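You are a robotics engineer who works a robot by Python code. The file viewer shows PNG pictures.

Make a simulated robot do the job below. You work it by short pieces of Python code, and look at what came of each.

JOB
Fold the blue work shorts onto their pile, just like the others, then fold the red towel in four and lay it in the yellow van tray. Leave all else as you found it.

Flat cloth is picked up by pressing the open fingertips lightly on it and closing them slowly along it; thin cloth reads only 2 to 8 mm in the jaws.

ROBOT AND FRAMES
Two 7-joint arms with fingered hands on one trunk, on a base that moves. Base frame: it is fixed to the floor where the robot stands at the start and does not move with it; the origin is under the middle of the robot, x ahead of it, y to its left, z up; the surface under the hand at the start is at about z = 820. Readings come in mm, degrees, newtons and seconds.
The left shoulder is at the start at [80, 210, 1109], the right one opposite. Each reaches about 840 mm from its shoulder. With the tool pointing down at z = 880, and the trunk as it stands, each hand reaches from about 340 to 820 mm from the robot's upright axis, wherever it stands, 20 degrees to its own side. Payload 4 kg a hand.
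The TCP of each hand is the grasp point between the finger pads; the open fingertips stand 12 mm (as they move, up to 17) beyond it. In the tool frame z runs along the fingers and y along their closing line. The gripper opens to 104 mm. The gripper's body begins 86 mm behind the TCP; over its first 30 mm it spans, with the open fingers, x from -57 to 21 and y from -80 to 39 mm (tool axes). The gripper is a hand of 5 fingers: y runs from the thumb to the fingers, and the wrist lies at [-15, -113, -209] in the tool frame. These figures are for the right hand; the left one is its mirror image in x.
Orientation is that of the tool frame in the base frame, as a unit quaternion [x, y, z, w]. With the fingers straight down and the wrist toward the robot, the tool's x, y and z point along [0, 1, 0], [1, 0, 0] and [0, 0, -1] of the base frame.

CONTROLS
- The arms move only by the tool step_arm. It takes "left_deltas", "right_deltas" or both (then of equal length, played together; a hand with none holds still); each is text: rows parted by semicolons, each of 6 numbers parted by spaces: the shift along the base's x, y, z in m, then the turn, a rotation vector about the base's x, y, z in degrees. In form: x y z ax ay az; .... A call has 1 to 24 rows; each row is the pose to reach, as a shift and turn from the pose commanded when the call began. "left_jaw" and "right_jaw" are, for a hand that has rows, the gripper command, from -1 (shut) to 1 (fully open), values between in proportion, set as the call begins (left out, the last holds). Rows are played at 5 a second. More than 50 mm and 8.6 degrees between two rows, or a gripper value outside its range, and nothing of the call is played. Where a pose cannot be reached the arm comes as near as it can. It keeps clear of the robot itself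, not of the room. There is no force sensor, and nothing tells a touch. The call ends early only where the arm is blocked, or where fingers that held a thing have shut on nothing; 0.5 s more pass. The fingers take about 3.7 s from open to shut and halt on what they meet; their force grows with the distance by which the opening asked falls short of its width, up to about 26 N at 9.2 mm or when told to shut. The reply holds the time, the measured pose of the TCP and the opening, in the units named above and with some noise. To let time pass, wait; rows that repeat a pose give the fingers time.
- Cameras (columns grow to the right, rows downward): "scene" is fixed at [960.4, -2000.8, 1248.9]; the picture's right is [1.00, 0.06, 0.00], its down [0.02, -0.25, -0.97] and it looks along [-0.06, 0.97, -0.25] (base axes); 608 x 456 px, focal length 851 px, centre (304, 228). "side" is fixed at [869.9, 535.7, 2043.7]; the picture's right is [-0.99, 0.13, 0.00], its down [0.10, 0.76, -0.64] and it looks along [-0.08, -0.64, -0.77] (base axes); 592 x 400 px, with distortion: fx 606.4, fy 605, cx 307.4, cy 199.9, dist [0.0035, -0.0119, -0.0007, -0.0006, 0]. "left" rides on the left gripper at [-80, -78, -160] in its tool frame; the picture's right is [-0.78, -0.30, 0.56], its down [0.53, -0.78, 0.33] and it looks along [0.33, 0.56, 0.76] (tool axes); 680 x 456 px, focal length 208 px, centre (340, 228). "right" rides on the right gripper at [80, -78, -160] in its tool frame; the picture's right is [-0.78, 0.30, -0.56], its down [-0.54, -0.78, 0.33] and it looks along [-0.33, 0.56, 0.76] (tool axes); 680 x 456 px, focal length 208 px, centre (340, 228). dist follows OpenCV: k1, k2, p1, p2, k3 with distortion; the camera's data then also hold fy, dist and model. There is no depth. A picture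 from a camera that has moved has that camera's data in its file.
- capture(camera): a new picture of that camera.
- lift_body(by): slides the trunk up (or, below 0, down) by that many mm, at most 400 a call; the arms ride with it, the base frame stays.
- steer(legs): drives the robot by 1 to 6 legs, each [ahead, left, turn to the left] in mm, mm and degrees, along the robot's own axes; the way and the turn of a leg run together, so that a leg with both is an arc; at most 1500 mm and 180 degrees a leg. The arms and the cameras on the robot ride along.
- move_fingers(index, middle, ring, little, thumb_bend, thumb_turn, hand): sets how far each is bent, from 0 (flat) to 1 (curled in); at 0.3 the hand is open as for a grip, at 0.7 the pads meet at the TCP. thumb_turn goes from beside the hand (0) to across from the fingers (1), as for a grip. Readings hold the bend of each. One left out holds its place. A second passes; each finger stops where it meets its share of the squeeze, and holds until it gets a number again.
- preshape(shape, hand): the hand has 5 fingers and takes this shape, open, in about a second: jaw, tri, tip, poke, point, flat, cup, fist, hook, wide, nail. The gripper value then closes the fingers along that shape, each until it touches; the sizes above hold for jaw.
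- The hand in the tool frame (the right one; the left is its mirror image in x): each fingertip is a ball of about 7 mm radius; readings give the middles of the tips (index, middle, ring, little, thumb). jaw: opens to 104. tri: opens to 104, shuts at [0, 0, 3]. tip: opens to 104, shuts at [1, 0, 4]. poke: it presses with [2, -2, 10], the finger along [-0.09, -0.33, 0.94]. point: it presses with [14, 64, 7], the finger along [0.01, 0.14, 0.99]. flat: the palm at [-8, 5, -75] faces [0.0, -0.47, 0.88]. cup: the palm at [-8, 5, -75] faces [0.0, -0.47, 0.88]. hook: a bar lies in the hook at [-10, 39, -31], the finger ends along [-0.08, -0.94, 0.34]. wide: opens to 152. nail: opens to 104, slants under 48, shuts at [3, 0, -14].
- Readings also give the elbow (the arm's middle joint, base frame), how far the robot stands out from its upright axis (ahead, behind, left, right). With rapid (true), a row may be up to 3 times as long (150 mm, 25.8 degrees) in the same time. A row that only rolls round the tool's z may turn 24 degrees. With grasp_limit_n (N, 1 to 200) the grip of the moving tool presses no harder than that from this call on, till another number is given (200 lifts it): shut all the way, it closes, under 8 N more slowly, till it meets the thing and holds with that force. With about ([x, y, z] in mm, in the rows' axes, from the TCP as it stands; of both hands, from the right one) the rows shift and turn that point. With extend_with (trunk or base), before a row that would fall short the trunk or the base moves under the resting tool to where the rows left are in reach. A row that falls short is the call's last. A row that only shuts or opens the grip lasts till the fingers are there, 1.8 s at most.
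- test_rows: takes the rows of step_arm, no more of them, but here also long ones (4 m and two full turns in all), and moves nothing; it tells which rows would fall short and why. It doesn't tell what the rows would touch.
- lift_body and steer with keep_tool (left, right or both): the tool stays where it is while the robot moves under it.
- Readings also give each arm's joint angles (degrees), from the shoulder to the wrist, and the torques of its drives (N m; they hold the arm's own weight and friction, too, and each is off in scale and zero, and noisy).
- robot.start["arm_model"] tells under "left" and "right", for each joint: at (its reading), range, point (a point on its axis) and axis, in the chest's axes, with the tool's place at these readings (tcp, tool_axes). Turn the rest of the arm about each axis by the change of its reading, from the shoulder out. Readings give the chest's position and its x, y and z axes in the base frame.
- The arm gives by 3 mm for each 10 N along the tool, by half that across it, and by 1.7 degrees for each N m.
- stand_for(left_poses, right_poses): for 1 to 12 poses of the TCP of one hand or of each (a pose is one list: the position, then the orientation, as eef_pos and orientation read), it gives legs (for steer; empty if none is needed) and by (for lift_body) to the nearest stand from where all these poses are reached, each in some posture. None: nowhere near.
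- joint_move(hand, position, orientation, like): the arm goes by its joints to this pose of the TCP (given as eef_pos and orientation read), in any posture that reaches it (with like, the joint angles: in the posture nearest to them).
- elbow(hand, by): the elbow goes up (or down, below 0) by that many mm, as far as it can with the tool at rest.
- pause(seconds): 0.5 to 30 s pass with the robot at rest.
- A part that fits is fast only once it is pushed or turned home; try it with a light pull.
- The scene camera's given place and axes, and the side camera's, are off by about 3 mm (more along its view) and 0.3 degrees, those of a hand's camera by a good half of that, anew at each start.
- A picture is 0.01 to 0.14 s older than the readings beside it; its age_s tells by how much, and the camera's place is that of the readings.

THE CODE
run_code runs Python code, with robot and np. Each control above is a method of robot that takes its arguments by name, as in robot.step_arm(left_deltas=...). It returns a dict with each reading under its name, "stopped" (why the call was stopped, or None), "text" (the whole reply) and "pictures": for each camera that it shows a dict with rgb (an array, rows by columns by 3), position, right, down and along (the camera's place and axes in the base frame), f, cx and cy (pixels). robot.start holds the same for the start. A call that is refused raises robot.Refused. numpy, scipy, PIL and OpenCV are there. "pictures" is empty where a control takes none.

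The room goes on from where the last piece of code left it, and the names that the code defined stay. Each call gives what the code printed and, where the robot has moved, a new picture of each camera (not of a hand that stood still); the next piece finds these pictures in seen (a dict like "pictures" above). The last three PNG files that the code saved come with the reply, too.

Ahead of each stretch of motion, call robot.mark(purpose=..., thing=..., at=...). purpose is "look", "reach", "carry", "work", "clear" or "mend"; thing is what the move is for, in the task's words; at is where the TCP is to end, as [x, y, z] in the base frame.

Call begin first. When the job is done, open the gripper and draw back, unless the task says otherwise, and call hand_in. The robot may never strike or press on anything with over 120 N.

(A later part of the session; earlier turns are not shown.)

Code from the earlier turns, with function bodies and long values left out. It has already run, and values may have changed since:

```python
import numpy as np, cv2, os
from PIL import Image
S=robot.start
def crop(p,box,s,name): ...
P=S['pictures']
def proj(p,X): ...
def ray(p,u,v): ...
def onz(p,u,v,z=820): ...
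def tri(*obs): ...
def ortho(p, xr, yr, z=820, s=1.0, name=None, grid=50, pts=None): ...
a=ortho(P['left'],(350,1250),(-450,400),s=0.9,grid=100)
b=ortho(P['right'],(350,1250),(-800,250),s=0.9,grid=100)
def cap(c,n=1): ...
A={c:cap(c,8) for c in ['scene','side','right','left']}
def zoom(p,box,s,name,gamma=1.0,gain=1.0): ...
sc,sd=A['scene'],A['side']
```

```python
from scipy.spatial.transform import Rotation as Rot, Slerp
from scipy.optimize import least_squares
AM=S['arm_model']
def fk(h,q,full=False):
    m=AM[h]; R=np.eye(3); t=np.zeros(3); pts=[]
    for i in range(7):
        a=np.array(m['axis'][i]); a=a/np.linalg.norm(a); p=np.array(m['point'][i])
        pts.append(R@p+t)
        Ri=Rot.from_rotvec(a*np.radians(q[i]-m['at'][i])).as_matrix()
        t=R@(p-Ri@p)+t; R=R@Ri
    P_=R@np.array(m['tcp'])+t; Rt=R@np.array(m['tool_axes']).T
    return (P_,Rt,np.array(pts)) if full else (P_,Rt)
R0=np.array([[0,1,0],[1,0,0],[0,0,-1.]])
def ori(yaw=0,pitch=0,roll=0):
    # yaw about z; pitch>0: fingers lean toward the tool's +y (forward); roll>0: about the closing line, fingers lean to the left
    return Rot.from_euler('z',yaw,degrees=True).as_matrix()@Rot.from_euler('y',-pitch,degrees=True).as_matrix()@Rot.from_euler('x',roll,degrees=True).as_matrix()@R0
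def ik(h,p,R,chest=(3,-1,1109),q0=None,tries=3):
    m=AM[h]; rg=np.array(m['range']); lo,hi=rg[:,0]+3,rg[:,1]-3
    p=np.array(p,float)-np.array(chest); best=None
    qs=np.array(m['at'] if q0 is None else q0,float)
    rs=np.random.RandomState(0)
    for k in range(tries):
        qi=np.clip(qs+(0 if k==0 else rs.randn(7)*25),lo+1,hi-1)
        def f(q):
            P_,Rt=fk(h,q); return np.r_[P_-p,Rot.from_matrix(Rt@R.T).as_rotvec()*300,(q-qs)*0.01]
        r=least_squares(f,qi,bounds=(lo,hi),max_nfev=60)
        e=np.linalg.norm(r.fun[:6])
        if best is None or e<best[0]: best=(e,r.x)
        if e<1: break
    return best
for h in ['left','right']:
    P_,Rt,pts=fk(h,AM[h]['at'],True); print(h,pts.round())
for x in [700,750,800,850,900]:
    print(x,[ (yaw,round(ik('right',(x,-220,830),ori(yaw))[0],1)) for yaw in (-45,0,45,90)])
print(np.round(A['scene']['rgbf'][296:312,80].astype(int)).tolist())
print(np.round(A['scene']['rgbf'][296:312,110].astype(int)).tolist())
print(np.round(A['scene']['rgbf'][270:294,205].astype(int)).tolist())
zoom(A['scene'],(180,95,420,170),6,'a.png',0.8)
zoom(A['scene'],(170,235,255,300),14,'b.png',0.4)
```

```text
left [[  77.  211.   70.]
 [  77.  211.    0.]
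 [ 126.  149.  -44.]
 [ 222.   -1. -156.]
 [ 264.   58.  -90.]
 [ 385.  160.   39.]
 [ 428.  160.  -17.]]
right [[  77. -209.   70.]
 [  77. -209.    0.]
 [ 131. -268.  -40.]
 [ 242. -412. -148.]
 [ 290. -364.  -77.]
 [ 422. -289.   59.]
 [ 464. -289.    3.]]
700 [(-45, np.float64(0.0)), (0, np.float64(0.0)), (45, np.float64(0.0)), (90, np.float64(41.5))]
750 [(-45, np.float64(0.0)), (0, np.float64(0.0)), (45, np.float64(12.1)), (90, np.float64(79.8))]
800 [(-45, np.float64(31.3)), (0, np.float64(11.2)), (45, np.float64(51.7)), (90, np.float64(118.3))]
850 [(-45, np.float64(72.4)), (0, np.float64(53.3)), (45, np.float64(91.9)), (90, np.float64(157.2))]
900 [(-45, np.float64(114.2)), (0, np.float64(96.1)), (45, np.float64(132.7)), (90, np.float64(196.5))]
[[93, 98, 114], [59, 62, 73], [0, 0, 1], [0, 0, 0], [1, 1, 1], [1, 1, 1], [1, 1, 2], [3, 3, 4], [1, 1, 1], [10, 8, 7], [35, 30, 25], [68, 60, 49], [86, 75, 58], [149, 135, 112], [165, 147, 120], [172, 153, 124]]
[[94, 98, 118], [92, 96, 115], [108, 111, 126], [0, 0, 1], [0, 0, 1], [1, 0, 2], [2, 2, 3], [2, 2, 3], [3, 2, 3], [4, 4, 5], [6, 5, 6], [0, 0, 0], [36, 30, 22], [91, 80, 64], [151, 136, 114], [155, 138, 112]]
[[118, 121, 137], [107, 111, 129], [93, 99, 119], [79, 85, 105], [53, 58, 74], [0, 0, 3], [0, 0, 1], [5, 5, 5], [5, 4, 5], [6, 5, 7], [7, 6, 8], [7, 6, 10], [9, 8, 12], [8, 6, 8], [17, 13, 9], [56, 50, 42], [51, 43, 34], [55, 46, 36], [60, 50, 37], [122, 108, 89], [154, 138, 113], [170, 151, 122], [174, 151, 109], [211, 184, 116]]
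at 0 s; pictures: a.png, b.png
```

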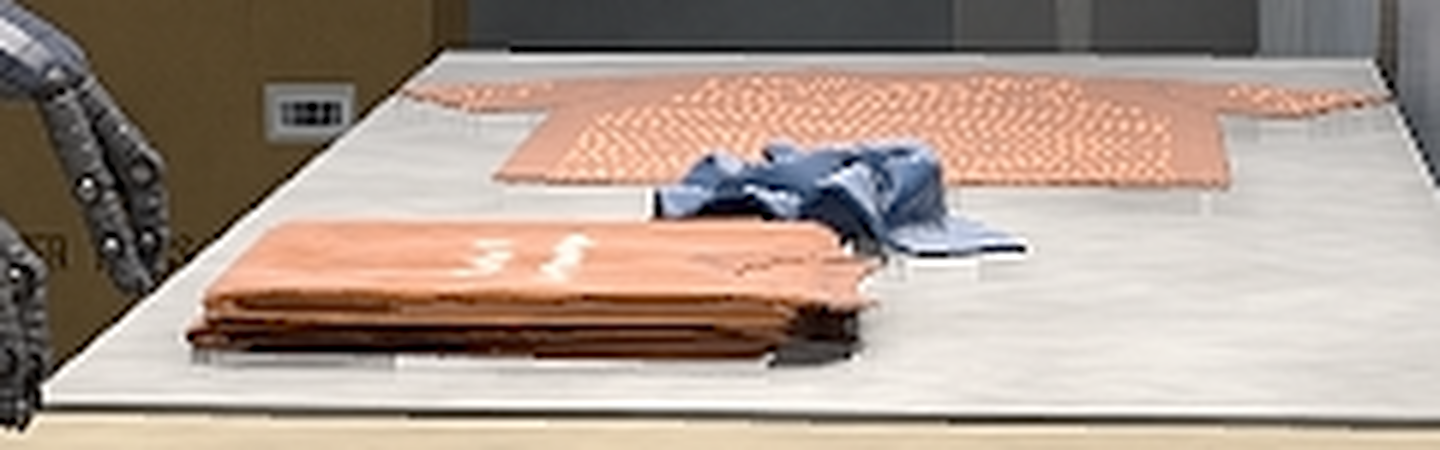

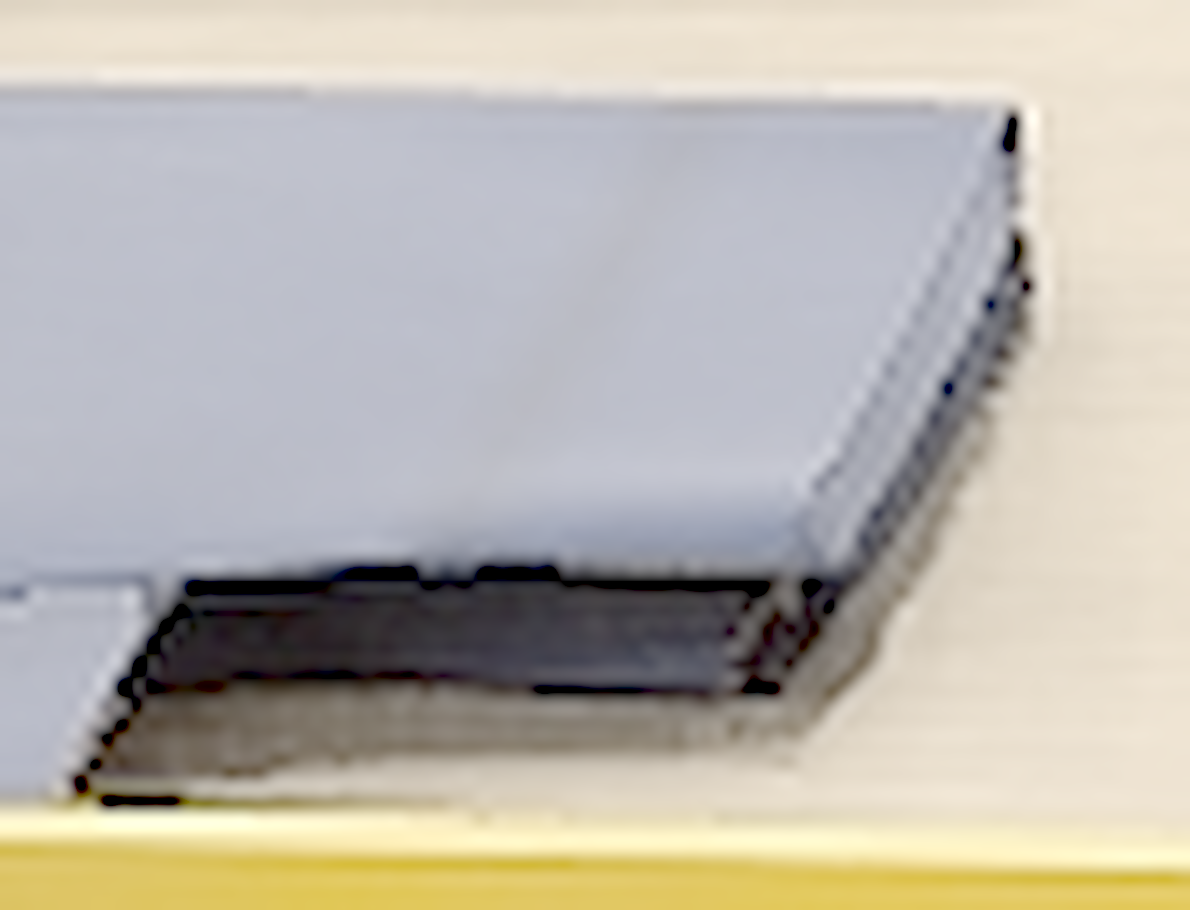

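```python
cmd={}; last=dict(S)
def sync(r,hands=('left','right')):
    for h in hands:
        cmd[h]=(np.array(r[h+'_eef_pos'],float),Rot.from_quat(r[h+'_orientation']).as_matrix())
sync(S)
def rows_txt(h,poses):
    p0,Rr=cmd[h]
    return '; '.join(' '.join(f'{v:.5f}' for v in np.r_[(np.array(p)-p0)/1000,np.degrees(Rot.from_matrix(R@Rr.T).as_rotvec())]) for p,R in poses)
def dense(h,way,smooth=True):
    # way: list of (p,R or None); returns dense samples along a rounded path
    ps=[cmd[h][0]];Rs=[cmd[h][1]]
    for w in way:
        ps.append(np.array(w[0],float)); Rs.append(Rs[-1] if w[1] is None else w[1])
    ps=np.array(ps); t=np.linspace(0,len(ps)-1,60*(len(ps)-1)+1)
    if smooth and len(ps)>2:
        from scipy.interpolate import PchipInterpolator
        Pd=PchipInterpolator(np.arange(len(ps)),ps)(t)
    else: Pd=np.stack([np.interp(t,np.arange(len(ps)),ps[:,i]) for i in range(3)],1)
    Rd=Slerp(np.arange(len(ps)),Rot.from_matrix(Rs))(t)
    return Pd,Rd
def plan(ways,v=40,w=7,smooth=True,ease=True):
    D={h:dense(h,way,smooth) for h,way in ways.items()}
    cost=None
    for h,(Pd,Rd) in D.items():
        c=np.maximum(np.linalg.norm(np.diff(Pd,axis=0),axis=1)/v,np.degrees((Rd[1:]*Rd[:-1].inv()).magnitude())/w)
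        cost=c if cost is None else np.maximum(cost,c)
    s=np.r_[0,np.cumsum(cost+1e-9)]; L=s[-1]
    n=max(1,int(np.ceil(L+(1 if ease and L>1.5 else 0))))
    st=np.ones(n)
    if ease and n>=3: st[0]=st[-1]=0.5
    u=np.cumsum(st)/st.sum()*L
    k=np.interp(u,s,np.arange(len(s)))
    out={}
    for h,(Pd,Rd) in D.items():
        pp=np.stack([np.interp(k,np.arange(len(s)),Pd[:,i]) for i in range(3)],1)
        rr=Slerp(np.arange(len(s)),Rd)(np.clip(k,0,len(s)-1)).as_matrix()
        out[h]=list(zip(pp,rr))
    return out
def show(r,hands=('left','right')):
    print('t',r.get('time'),'stopped',r.get('stopped'))
    for h in hands:
        print(' ',h,np.round(r[h+'_eef_pos'],1),'cmd',np.round(cmd[h][0],1),'dR',np.round(np.degrees((Rot.from_quat(r[h+'_orientation'])*Rot.from_matrix(cmd[h][1]).inv()).as_rotvec()),1),'open',r[h+'_opening'],'elbow',r[h+'_elbow'],'q',r[h+'_joint angles'])
    print('  base',r['robot x, y, heading'],'chest',r['chest position'])
def play(poses,jaw={},quiet=False,**kw):
    global last
    n=len(next(iter(poses.values())))
    k=int(np.ceil(n/24)); idx=np.array_split(np.arange(n),k)
    for j,ii in enumerate(idx):
        a={h+'_deltas':rows_txt(h,[ps[i] for i in ii]) for h,ps in poses.items()}
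        if j==0: a.update({h+'_jaw':v for h,v in jaw.items()})
        r=robot.step_arm(**a,**kw); last=r
        for h,ps in poses.items(): cmd[h]=(np.array(ps[ii[-1]][0]),ps[ii[-1]][1])
        if r['stopped']:
            print('STOPPED',r['stopped']); show(r,poses.keys()); sync(r,poses.keys()); return r
    if not quiet: show(r,poses.keys())
    return r
def test(poses):
    n=len(next(iter(poses.values()))); ii=np.unique(np.linspace(0,n-1,min(n,24)).round().astype(int))
    r=robot.test_rows(**{h+'_deltas':rows_txt(h,[ps[i] for i in ii]) for h,ps in poses.items()}); print(r['text']); return r
def go(ways,jaw={},v=40,w=7,smooth=True,ease=True,quiet=False,**kw):
    return play(plan(ways,v,w,smooth,ease),jaw,quiet,**kw)
def handcam(h,p,R):
    m=np.array([1,1,1.]) if h=='right' else np.array([-1,1,1.])
    c=dict(f=207.9,cx=340,cy=228)
    c['position']=np.array(p)+R@(np.array([80,-78,-160])*m)
    c['along']=R@(np.array([-0.333,0.556,0.761])*m); c['down']=R@(np.array([-0.535,-0.777,0.332])*m); c['right']=np.cross(c['down'],c['along'])
    return c
ims=[]
for (p,R) in [((590,-560,905),ori(-20,40)),((570,-600,905),ori(-40,40)),((520,-620,900),ori(-55,35)),((600,-560,890),ori(-40,25))]:
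    c=handcam('right',p,R); im=P['right']['rgb'].copy()//2
    for z in (820,842):
        o=proj(c,[(478,-512,z),(755,-510,z),(753,-702,z),(684,-720,z),(680,-827,z),(478,-785,z)])
        cv2.polylines(im,[o.round().astype(np.int32)],True,(255,255,0),1)
    ims.append(im); print(c['position'].round(),ik('right',p,R))
Image.fromarray(np.vstack([np.hstack(ims[:2]),np.hstack(ims[2:])])).save('a.png')
```

```text
[ 465. -429.  977.] (np.float64(0.003327977297814663), array([ 72.12907944,  40.42386411, -43.84396457,  81.02000575,
        38.03833867, -33.65162548,  -9.11950278]))
[ 497. -434.  977.] (np.float64(0.0035496662161198854), array([ 66.29209304,  37.56573013, -39.92795014,  83.40481466,
        -2.24038855, -38.90685553,  25.76076903]))
[ 496. -447.  986.] (np.float64(0.00544416108449591), array([ 70.1235453 ,  39.18271686, -46.64091681,  87.79162132,
       -14.32137035, -55.6465679 ,  42.31614124]))
[ 545. -410. 1002.] (np.float64(0.005327364678509013), array([ 61.42544019,  49.86061097, -47.67751865,  77.73229417,
         6.28445198, -57.24104095,  33.00709294]))
at 0 s; pictures: a.png
```

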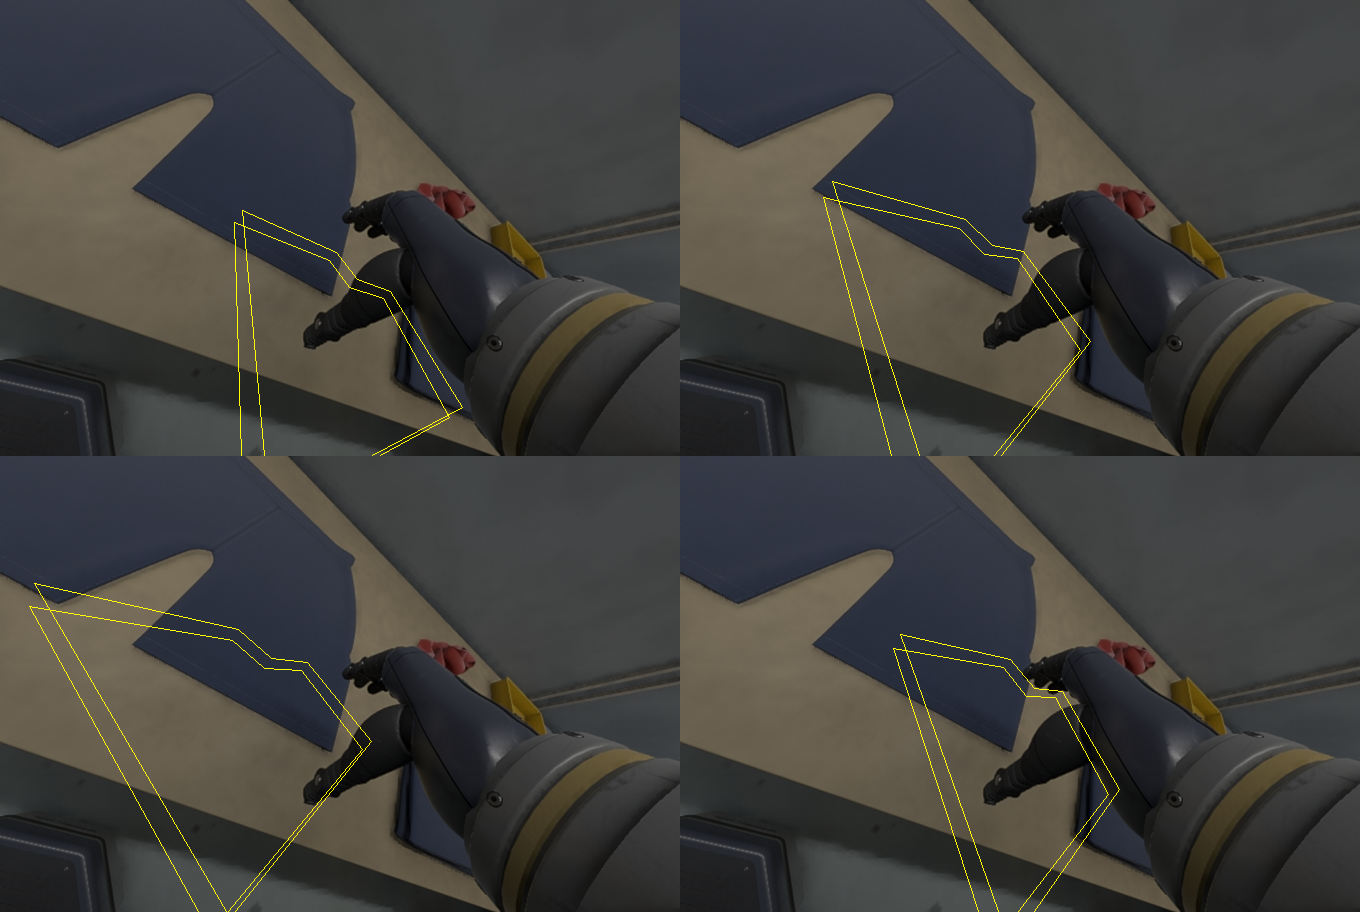

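```python
def tw(R,a): return R@Rot.from_euler('z',a,degrees=True).as_matrix()
ims=[];C=[]
for (cp,R) in [((395,-400,940),tw(ori(-45,42),-35)),((395,-410,940),tw(ori(-55,42),-25)),((380,-420,945),tw(ori(-35,42),-35)),((400,-390,935),tw(ori(-50,48),-25))]:
    p=np.array(cp)-R@np.array([80,-78,-160]);C.append((p,R))
    c=handcam('right',p,R); im=P['right']['rgb'].copy()//2
    for z in (820,842):
        o=proj(c,[(478,-512,z),(755,-510,z),(753,-702,z),(684,-720,z),(680,-827,z),(478,-785,z)])
        cv2.polylines(im,[o.round().astype(np.int32)],True,(255,255,0),1)
    e,q=ik('right',p,R)
    ims.append(im); print(p.round(),'thumb',(p+R@[0,-60,2]).round(),e,q.round(),fk('right',q,True)[2][3].round())
Image.fromarray(np.vstack([np.hstack(ims[:2]),np.hstack(ims[2:])])).save('a.png')
test(plan({'right':[C[0]]}))
```

```text
[ 514. -548.  895.] thumb [ 464. -548.  860.] 0.009659987715070066 [ 87.  32. -54.  98.  29. -41. -24.] [  70. -357. -261.]
[ 469. -584.  891.] thumb [ 425. -567.  853.] 0.0038404288459872827 [ 82.  22. -42. 102.   7. -41.  -9.] [  78. -306. -284.]
[ 523. -545.  900.] thumb [ 474. -553.  865.] 0.005026830330047577 [ 83.  33. -45.  93.  50. -45. -46.] [  81. -362. -258.]
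[ 491. -560.  906.] thumb [ 449. -550.  864.] 0.004216355369024611 [ 81.  19. -43. 103.  10. -34. -14.] [  78. -295. -287.]
every row is in reach
right fingertips at the last pose, as now bent (base frame): [[564.0, -545.0, 923.0], [561.0, -560.0, 929.0], [554.0, -573.0, 939.0], [539.0, -577.0, 957.0], [464.0, -547.0, 862.0]]
at 0 s; pictures: scene, side, a.png
```

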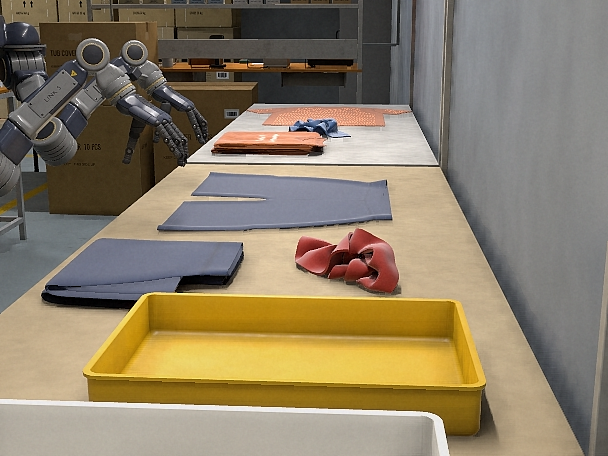

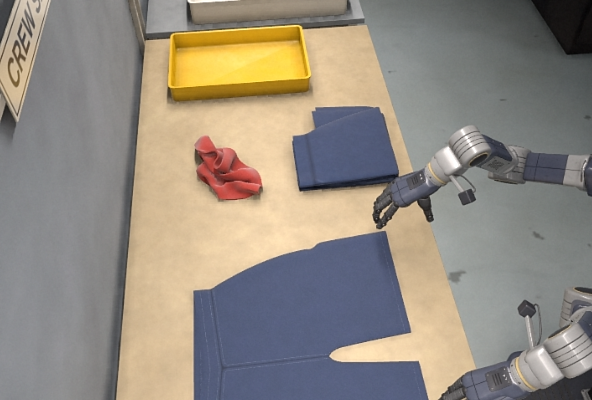

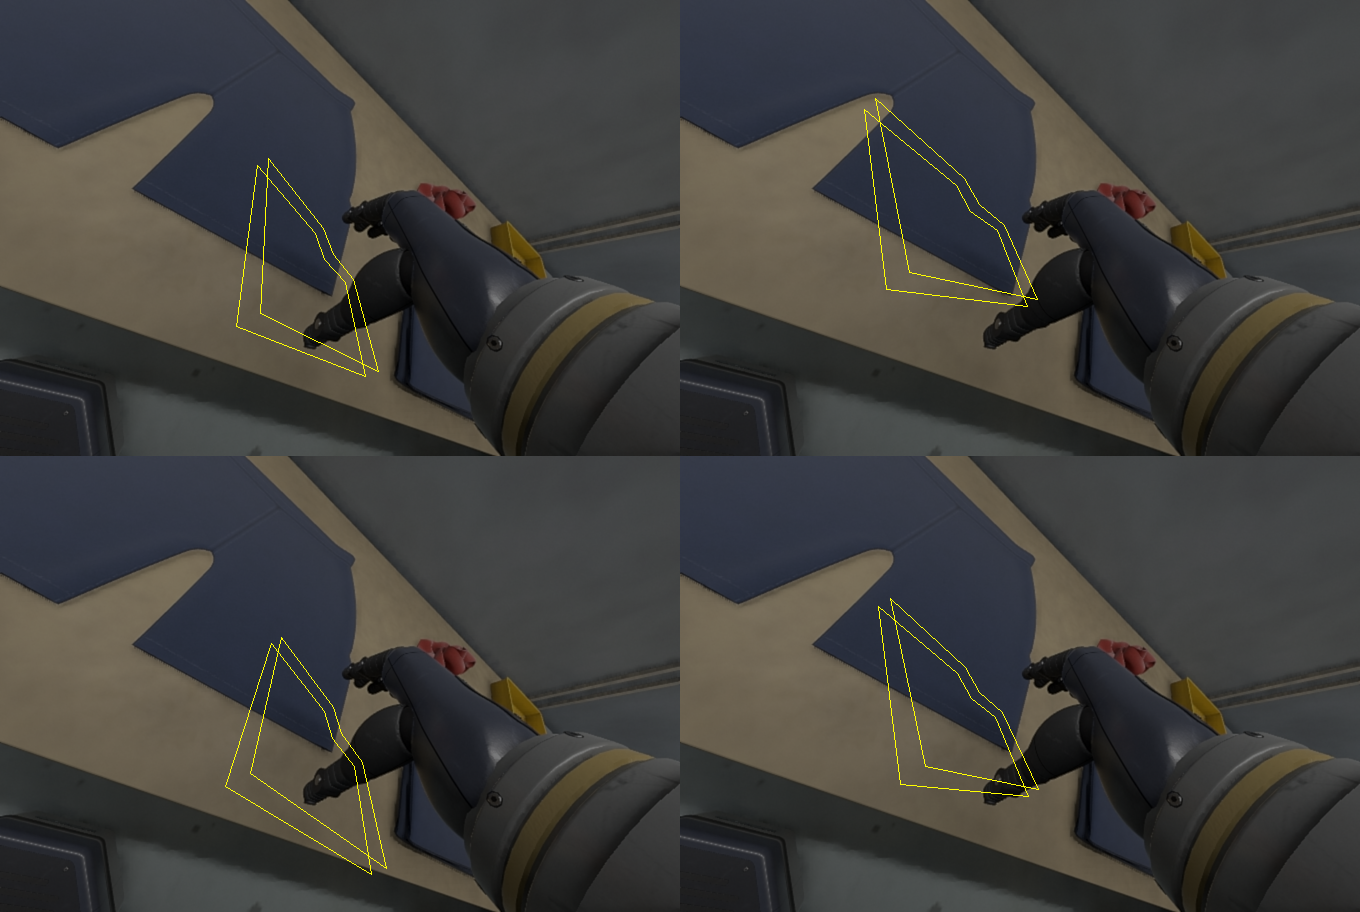

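```python
R=tw(ori(-45,42),-32); p=np.array([410,-425,948])-R@np.array([80,-78,-160])
robot.mark(purpose='look',thing='pile of folded shorts',at=p.round().tolist())
r=go({'right':[((535,-440,940),ori(-15,24)),(p,R)]})
L1=cap('right',6)
zoom(L1,(130,130,400,420),4,'a.png',0.6)
```

```text
t 3.0 stopped None
  right [ 523.3 -574.6  902.5] cmd [ 524.  -576.5  901.7] dR [ 0.2 -0.1  0. ] open 103.6 elbow [81.0, -375.0, 858.0] q [84.3, 35.6, -51.1, 94.0, 29.5, -39.4, -20.9]
  base [-0.8, -0.5, -0.2] chest [2.3, -1.6, 1109.7]
at 3 s; pictures: scene, right, side, a.png
```

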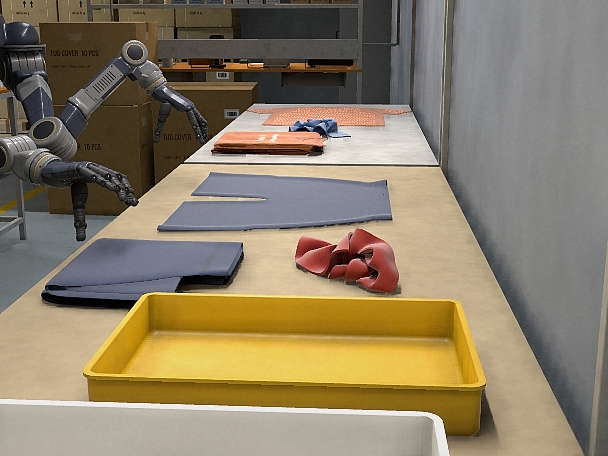

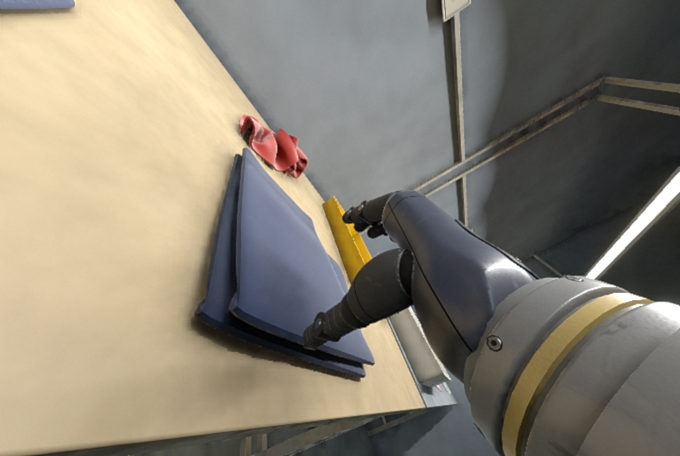

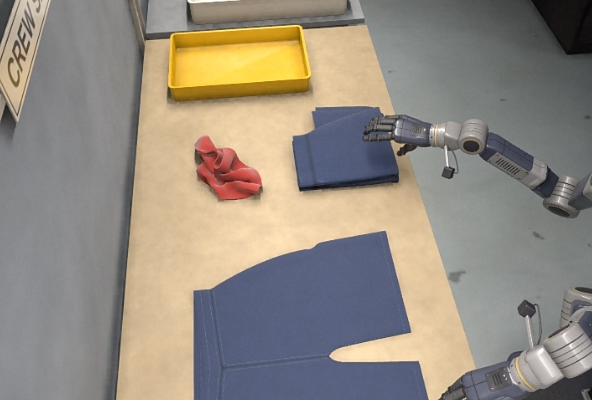

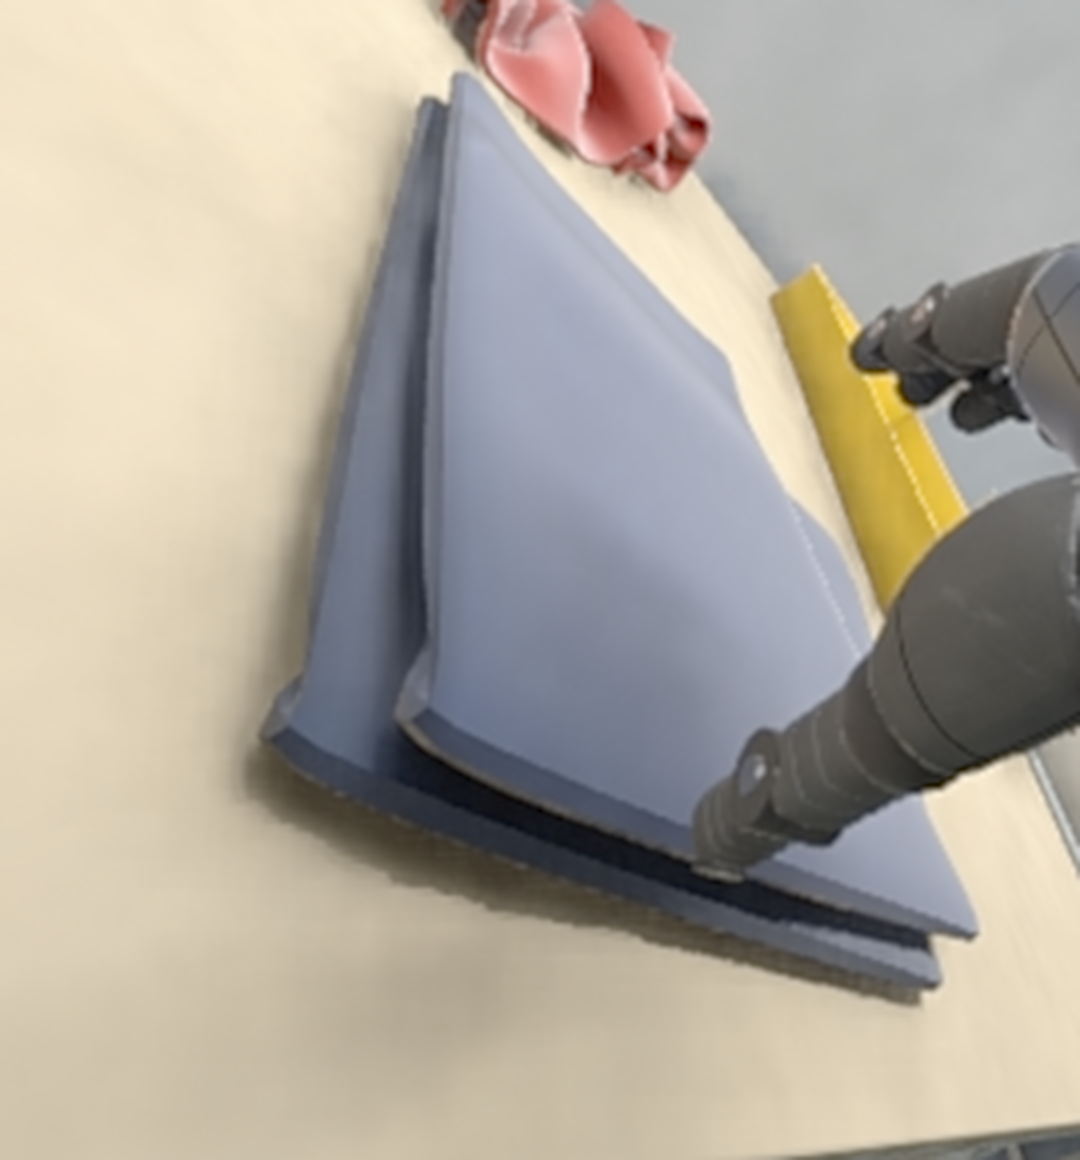

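```python
def virt(p,target,fov,W=1400,H=700,name=None,gamma=0.6,gain=1.0):
    a=np.array(target,float)-p['position']; a/=np.linalg.norm(a)
    rt=np.cross(a,[0,0,1.]); rt/=np.linalg.norm(rt); dn=np.cross(a,rt)
    f=W/2/np.tan(np.radians(fov/2))
    U,V=np.meshgrid(np.arange(W)+0.5-W/2,np.arange(H)+0.5-H/2)
    D=a+U[...,None]/f*rt+V[...,None]/f*dn
    uv=proj(p,p['position']+D.reshape(-1,3)*100).reshape(H,W,2).astype(np.float32)
    im=cv2.remap(p.get('rgbf',p['rgb']).astype(np.float32),uv[...,0]-0.5,uv[...,1]-0.5,cv2.INTER_CUBIC)
    im=np.clip(gain*255*(np.clip(im,0,255)/255)**gamma,0,255).astype(np.uint8)
    if name: Image.fromarray(im).save(name)
    return dict(position=p['position'],along=a,right=rt,down=dn,f=f,cx=W/2,cy=H/2,rgb=im)
virt(L1,(490,-525,830),75,name='a.png',gamma=0.5)
virt(L1,(480,-515,830),30,name='b.png',gamma=0.5,gain=1.2)
virt(L1,(420,-700,600),90,name='c.png',gamma=0.6)
```

```text
at 3 s; pictures: a.png, b.png, c.png
```

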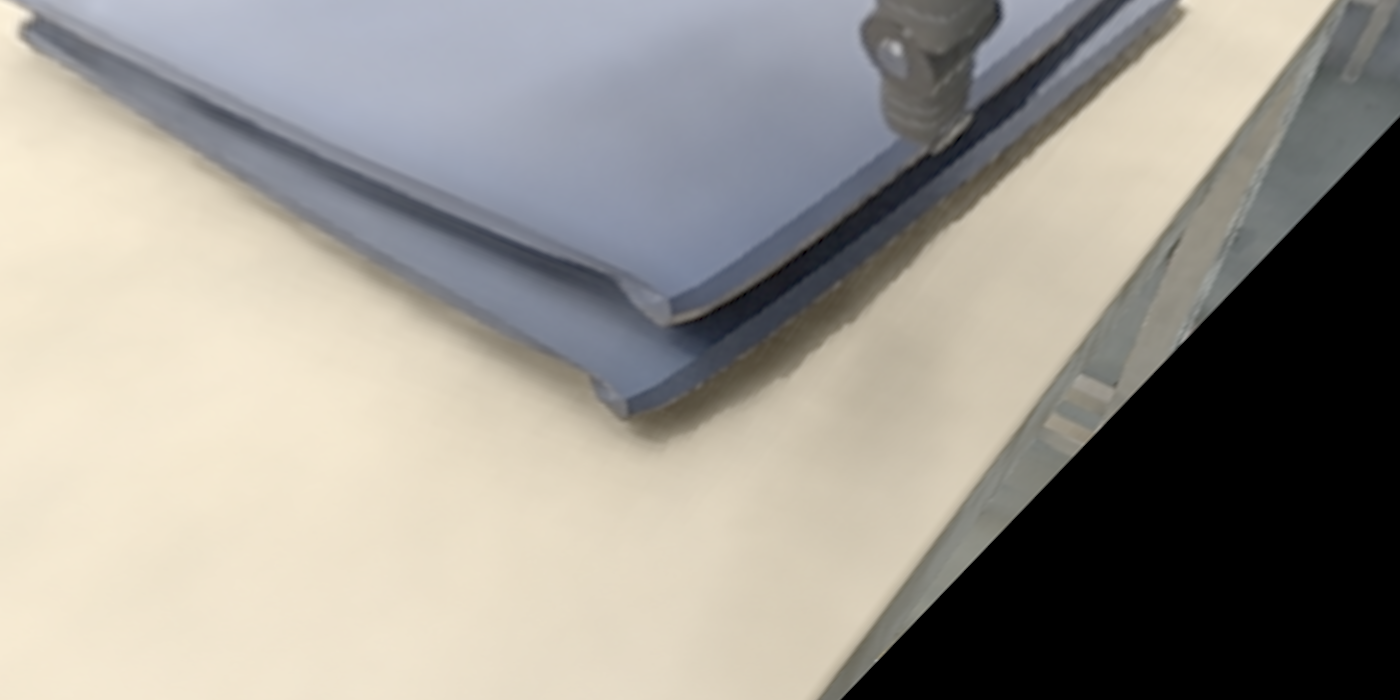

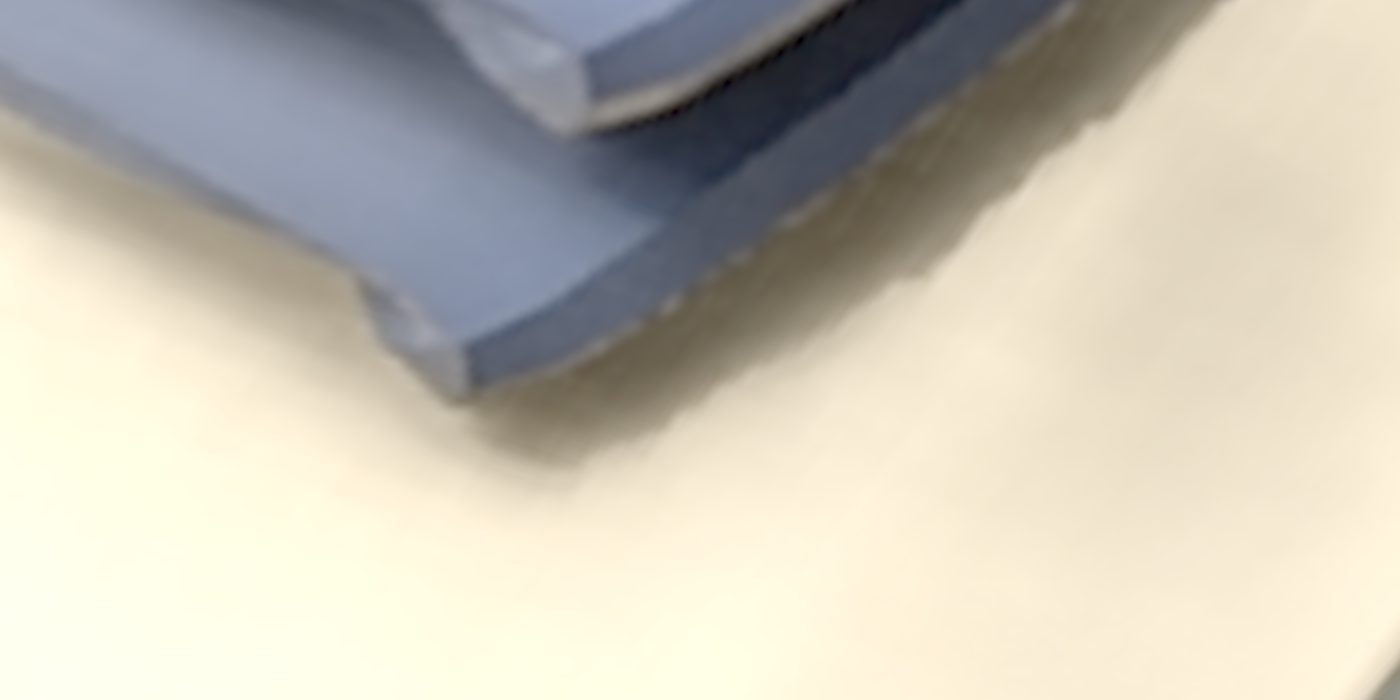

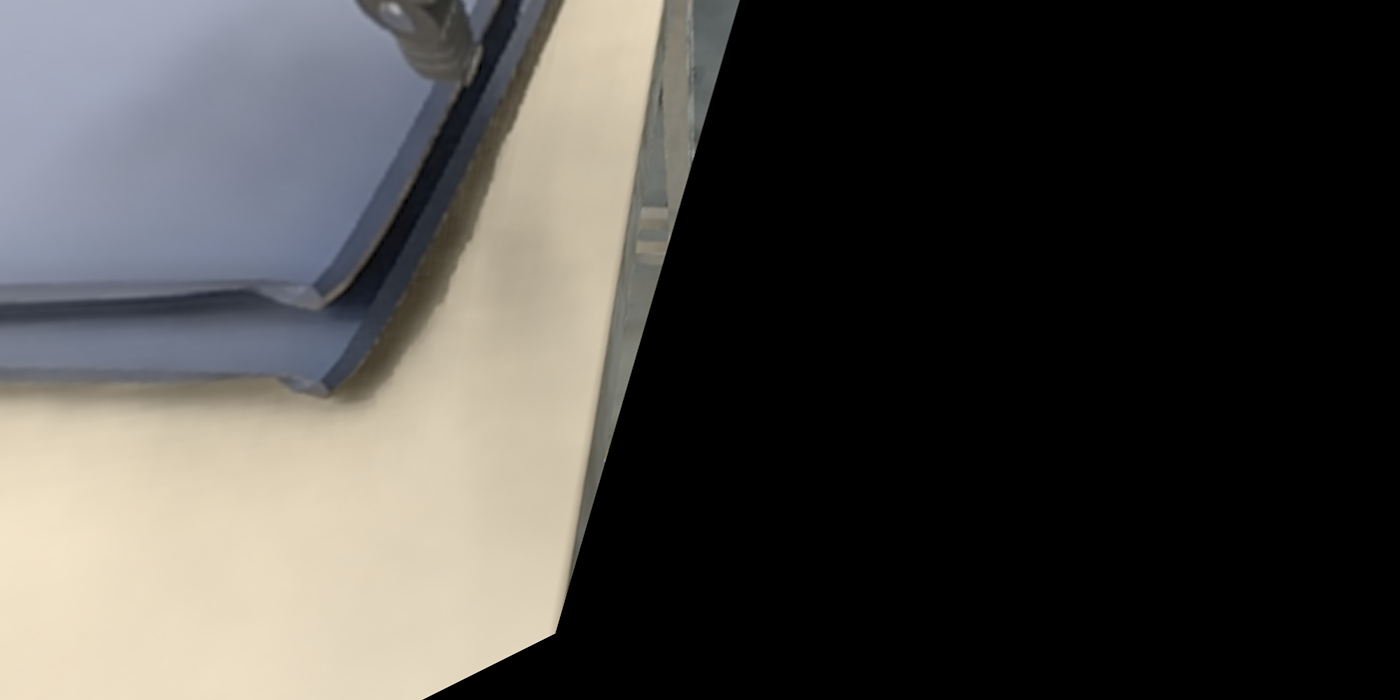

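```python
def pose(p,R): return [float(v) for v in p]+[float(v) for v in Rot.from_matrix(R).as_quat()]
for x in [850,900,950,1000,1030,1060,1100,1150]:
    try:
        r=robot.stand_for(right_poses=[pose((x,-220,835),ori(0))]); print(x,{k:v for k,v in r.items() if k not in('pictures','text')} if r else r)
    except Exception as e: print(x,e)
print(r['text'] if r else None)
v=virt(L1,(480,-1250,400),50,W=900,H=900,name='c.png',gamma=0.7)
zoom(A['left'],(480,330,680,456),5,'b.png',0.6)
zoom(A['right'],(0,330,160,456),5,'a.png',0.6)
```

```text
850 {'stopped': None, 'legs': [[225.0, 0.0, 0.0]], 'by': 0.0}
900 {'stopped': None, 'legs': [[225.0, 0.0, 0.0]], 'by': 0.0}
950 {'stopped': None, 'legs': [[300.0, 0.0, 0.0]], 'by': 0.0}
1000 {'stopped': None, 'legs': [[375.0, 0.0, 0.0]], 'by': 0.0}
1030 {'stopped': None, 'legs': [[375.0, 0.0, 0.0]], 'by': 0.0}
1060 {'stopped': None, 'legs': [[450.0, 0.0, 0.0]], 'by': 0.0}
1100 {'stopped': None, 'legs': [[450.0, 0.0, 0.0]], 'by': 0.0}
1150 {'stopped': None, 'legs': [[450.0, 0.0, 0.0], [0.0, 0.0, 15.0]], 'by': 0.0}
legs: [[450.0, 0.0, 0.0], [0.0, 0.0, 15.0]]
by: 0.0
at 3 s; pictures: scene, side, c.png, b.png, a.png
```

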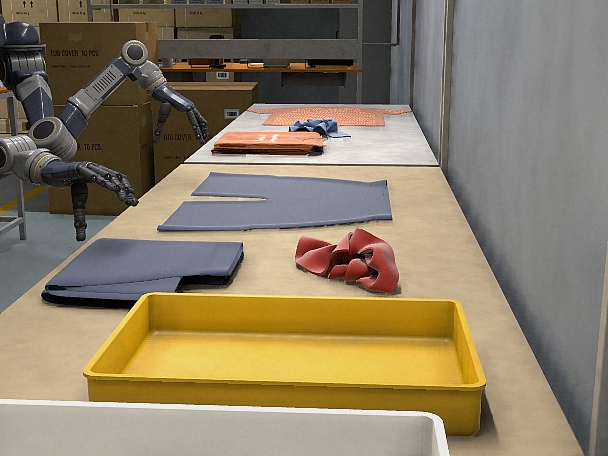

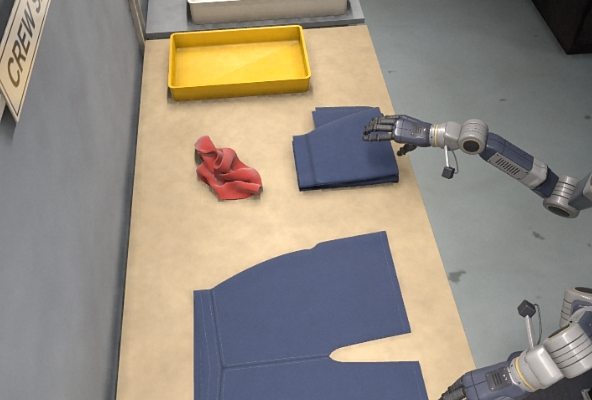

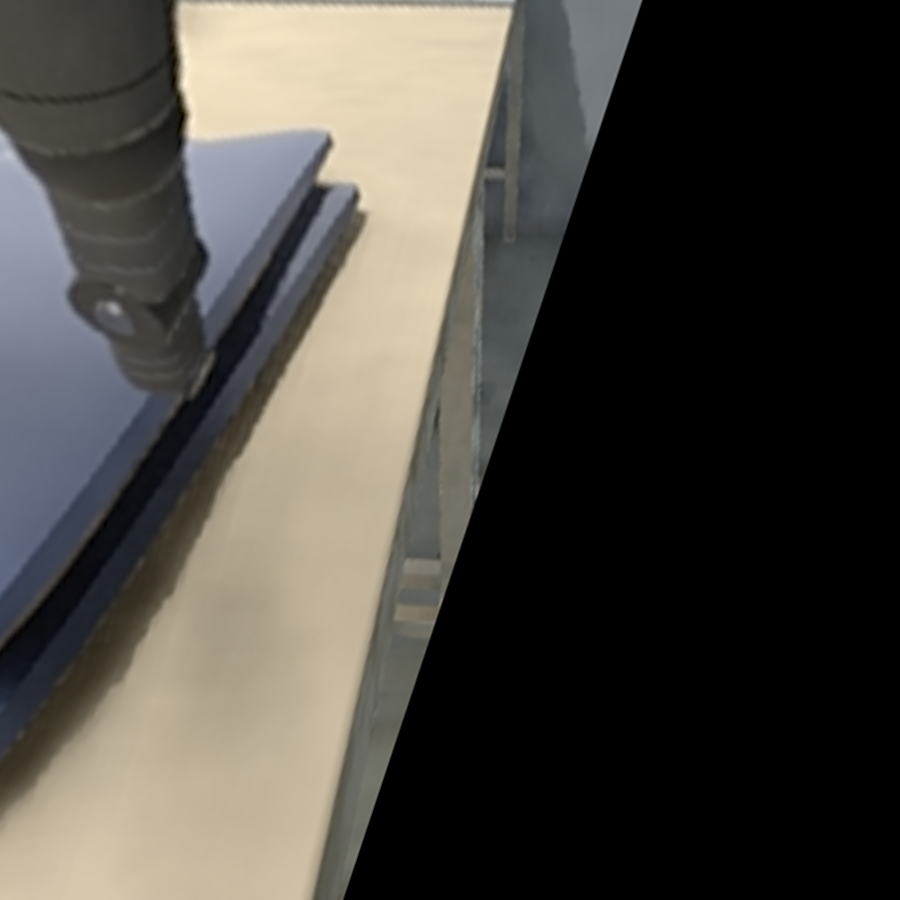

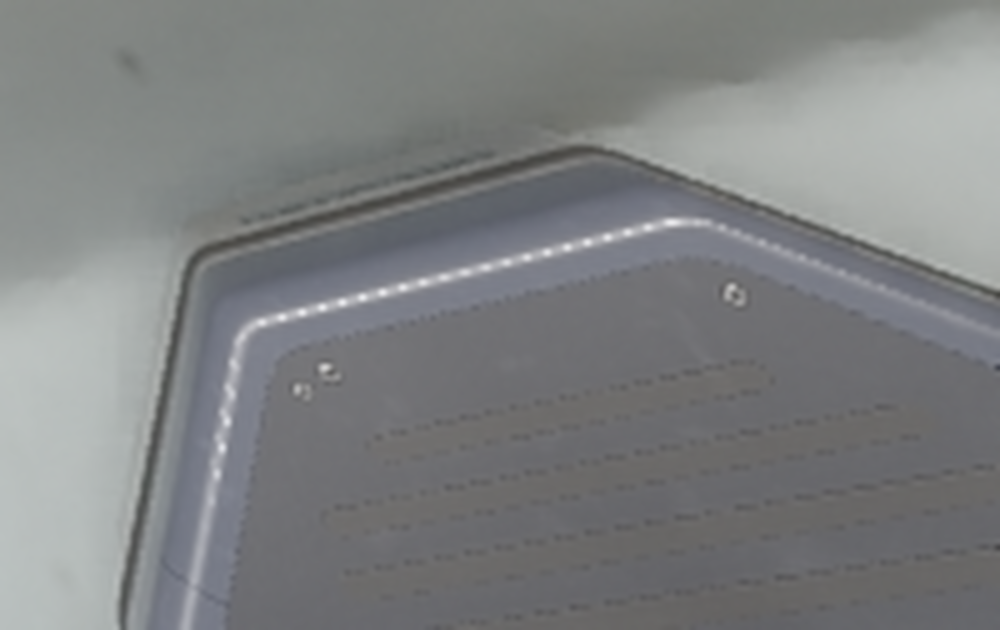

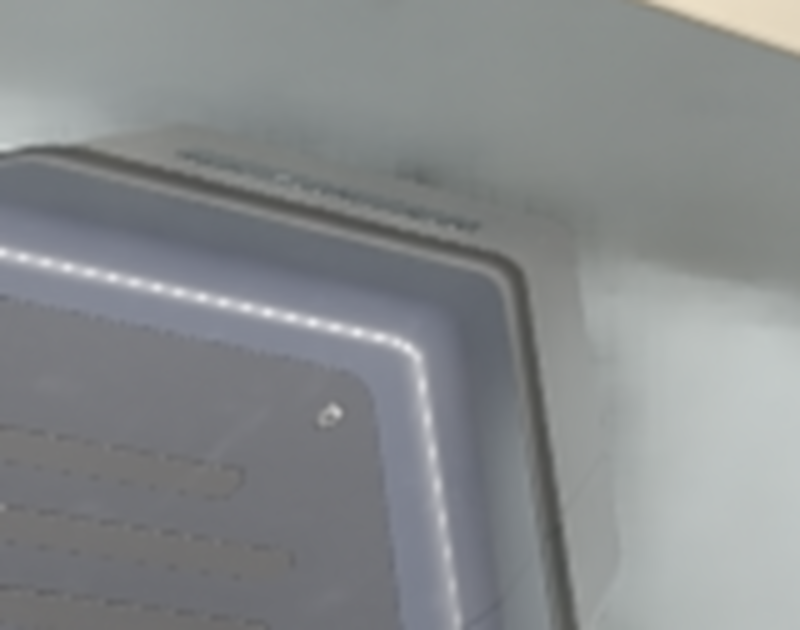

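```python
print(tri((A['left'],519,381),(A['right'],8,359.6)),tri((A['left'],597,359.4),(A['right'],103,382.4)))
zoom(A['scene'],(0,0,220,260),4,'a.png',0.7)
def Rz(a): return Rot.from_euler('z',a,degrees=True).as_matrix()
def ikb(h,p,R,b,zc=1109,q0=None,tries=2):
    Rb=Rz(b[2]); pl=Rb.T@(np.array(p,float)-[b[0],b[1],0])
    e,q=ik(h,pl,Rb.T@R,chest=(3,-1,zc),q0=q0,tries=tries)
    P_,Rt,pts=fk(h,q,True); W=lambda X:(Rb@(np.array(X)+[3,-1,zc]).T).T+[b[0],b[1],0]
    m=np.array([1,1,1.]) if h=='right' else np.array([-1,1,1.])
    chain=W([pts[1],pts[3],pts[5],P_+Rt@(m*[-15,-20,-90]),P_]); cam=W(P_+Rt@(m*[80,-78,-160]))
    return e,q,chain,cam
def samples(chain,cam):
    o=[cam[None]]
    for a,b in zip(chain[:-1],chain[1:]): o.append(np.linspace(a,b,8))
    return np.vstack(o)
def pair(pl,Rl,pr,Rr,b,zc=1109,ql=None,qr=None):
    el,ql,cl,kl=ikb('left',pl,Rl,b,zc,ql); er,qr,cr,kr=ikb('right',pr,Rr,b,zc,qr)
    d=np.linalg.norm(samples(cl,kl)[:,None]-samples(cr,kr)[None],axis=2).min()
    print(b,'eL %.1f eR %.1f gap %.0f'%(el,er,d),'qL',ql.round(),'qR',qr.round(),'elbows',cl[1].round(),cr[1].round())
    return ql,qr
for yl in (0,-45,-90):
  print('left yaw',yl)
  for b in [(270,-60,30),(240,-20,30)]:
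    pair((590,262,830),ori(yl),(1015,145,830),ori(30),b)
  for b in [(270,-370,30),(240,-370,30),(240,-420,30)]:
    pair((590,-325,835),ori(yl),(1015,-210,835),ori(30),b)
```

```text
(array([250.55523825,  99.85704369, 145.27492323]), [array([0.7, 0.9]), array([ 1.1, -1. ])]) (array([ 250.32639598, -104.43934322,  137.41022763]), [array([1. , 0.9]), array([ 0.7, -0.9])])
left yaw 0
(270, -60, 30) eL 0.0 eR 0.0 gap 333 qL [ -63.   40.   75.  117.  -13. -100.  -53.] qR [ 14.  71. -51.  36.  39. -59.  15.] elbows [383.  42. 877.] [ 718. -140. 1001.]
(240, -20, 30) eL 0.0 eR 0.0 gap 327 qL [-70.  40.  72. 115. -16. -95. -44.] qR [ 17.  72. -49.  31.  42. -57.   8.] elbows [338.  66. 877.] [ 692. -113. 1006.]
(270, -370, 30) eL 0.0 eR 0.0 gap 125 qL [-103.   28.   47.  113.  -34.  -93.    8.] qR [ 22.  68. -51.  46.  39. -63.  14.] elbows [ 260. -277.  839.] [ 717. -489.  985.]
(240, -370, 30) eL 0.0 eR 0.0 gap 114 qL [-98.  33.  47. 107. -34. -90.   5.] qR [ 18.  72. -49.  33.  42. -58.   8.] elbows [ 248. -293.  849.] [ 693. -468. 1006.]
(240, -420, 30) eL 0.0 eR 0.0 gap 137 qL [-96.  32.  54. 112. -29. -91.  -4.] qR [  8.  77. -49.  18.  43. -53.   7.] elbows [ 251. -339.  848.] [ 689. -466. 1032.]
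left yaw -45
(270, -60, 30) eL 0.0 eR 0.0 gap 347 qL [  11.   28.   -9.  101.   44. -112.  -54.] qR [ 14.  71. -51.  36.  39. -59.  15.] elbows [327. 246. 836.] [ 718. -140. 1001.]
(240, -20, 30) eL 0.0 eR 0.0 gap 347 qL [ -12.   29.   10.   99.   33. -112.  -55.] qR [ 17.  72. -49.  31.  42. -57.   8.] elbows [329. 238. 838.] [ 692. -113. 1006.]
(270, -370, 30) eL 0.0 eR 0.0 gap 200 qL [ -93.   35.   58.  111.   -5. -102.  -45.] qR [ 22.  68. -51.  46.  39. -63.  14.] elbows [ 294. -301.  857.] [ 717. -489.  985.]
(240, -370, 30) eL 0.0 eR 0.0 gap 189 qL [ -89.   40.   58.  105.   -8. -100.  -49.] qR [ 18.  72. -49.  33.  42. -58.   8.] elbows [ 287. -314.  872.] [ 693. -468. 1006.]
(240, -420, 30) eL 0.0 eR 0.0 gap 215 qL [ -82.   40.   61.  107.   -5. -105.  -57.] qR [  8.  77. -49.  18.  43. -53.   7.] elbows [ 305. -356.  874.] [ 689. -466. 1032.]
left yaw -90
(270, -60, 30) eL 0.0 eR 0.0 gap 328 qL [  29.   50.  -48.   80.   78. -112.  -80.] qR [ 14.  71. -51.  36.  39. -59.  15.] elbows [336. 359. 906.] [ 718. -140. 1001.]
(240, -20, 30) eL 0.0 eR 0.0 gap 328 qL [  17.   48.  -39.   78.   72. -112.  -77.] qR [ 17.  72. -49.  31.  42. -57.   8.] elbows [340. 367. 898.] [ 692. -113. 1006.]
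(270, -370, 30) eL 0.0 eR 0.0 gap 216 qL [ -36.   33.   -6.   94.   43. -112.  -57.] qR [ 22.  68. -51.  46.  39. -63.  14.] elbows [ 383. -161.  848.] [ 717. -489.  985.]
(240, -370, 30) eL 0.0 eR 0.0 gap 200 qL [ -40.   38.    2.   86.   39. -112.  -62.] qR [ 18.  72. -49.  33.  42. -58.   8.] elbows [ 370. -178.  860.] [ 693. -468. 1006.]
(240, -420, 30) eL 0.0 eR 0.0 gap 209 qL [ -23.   38.  -13.   87.   49. -112.  -62.] qR [  8.  77. -49.  18.  43. -53.   7.] elbows [ 371. -174.  860.] [ 689. -466. 1032.]
at 3 s; pictures: a.png
```

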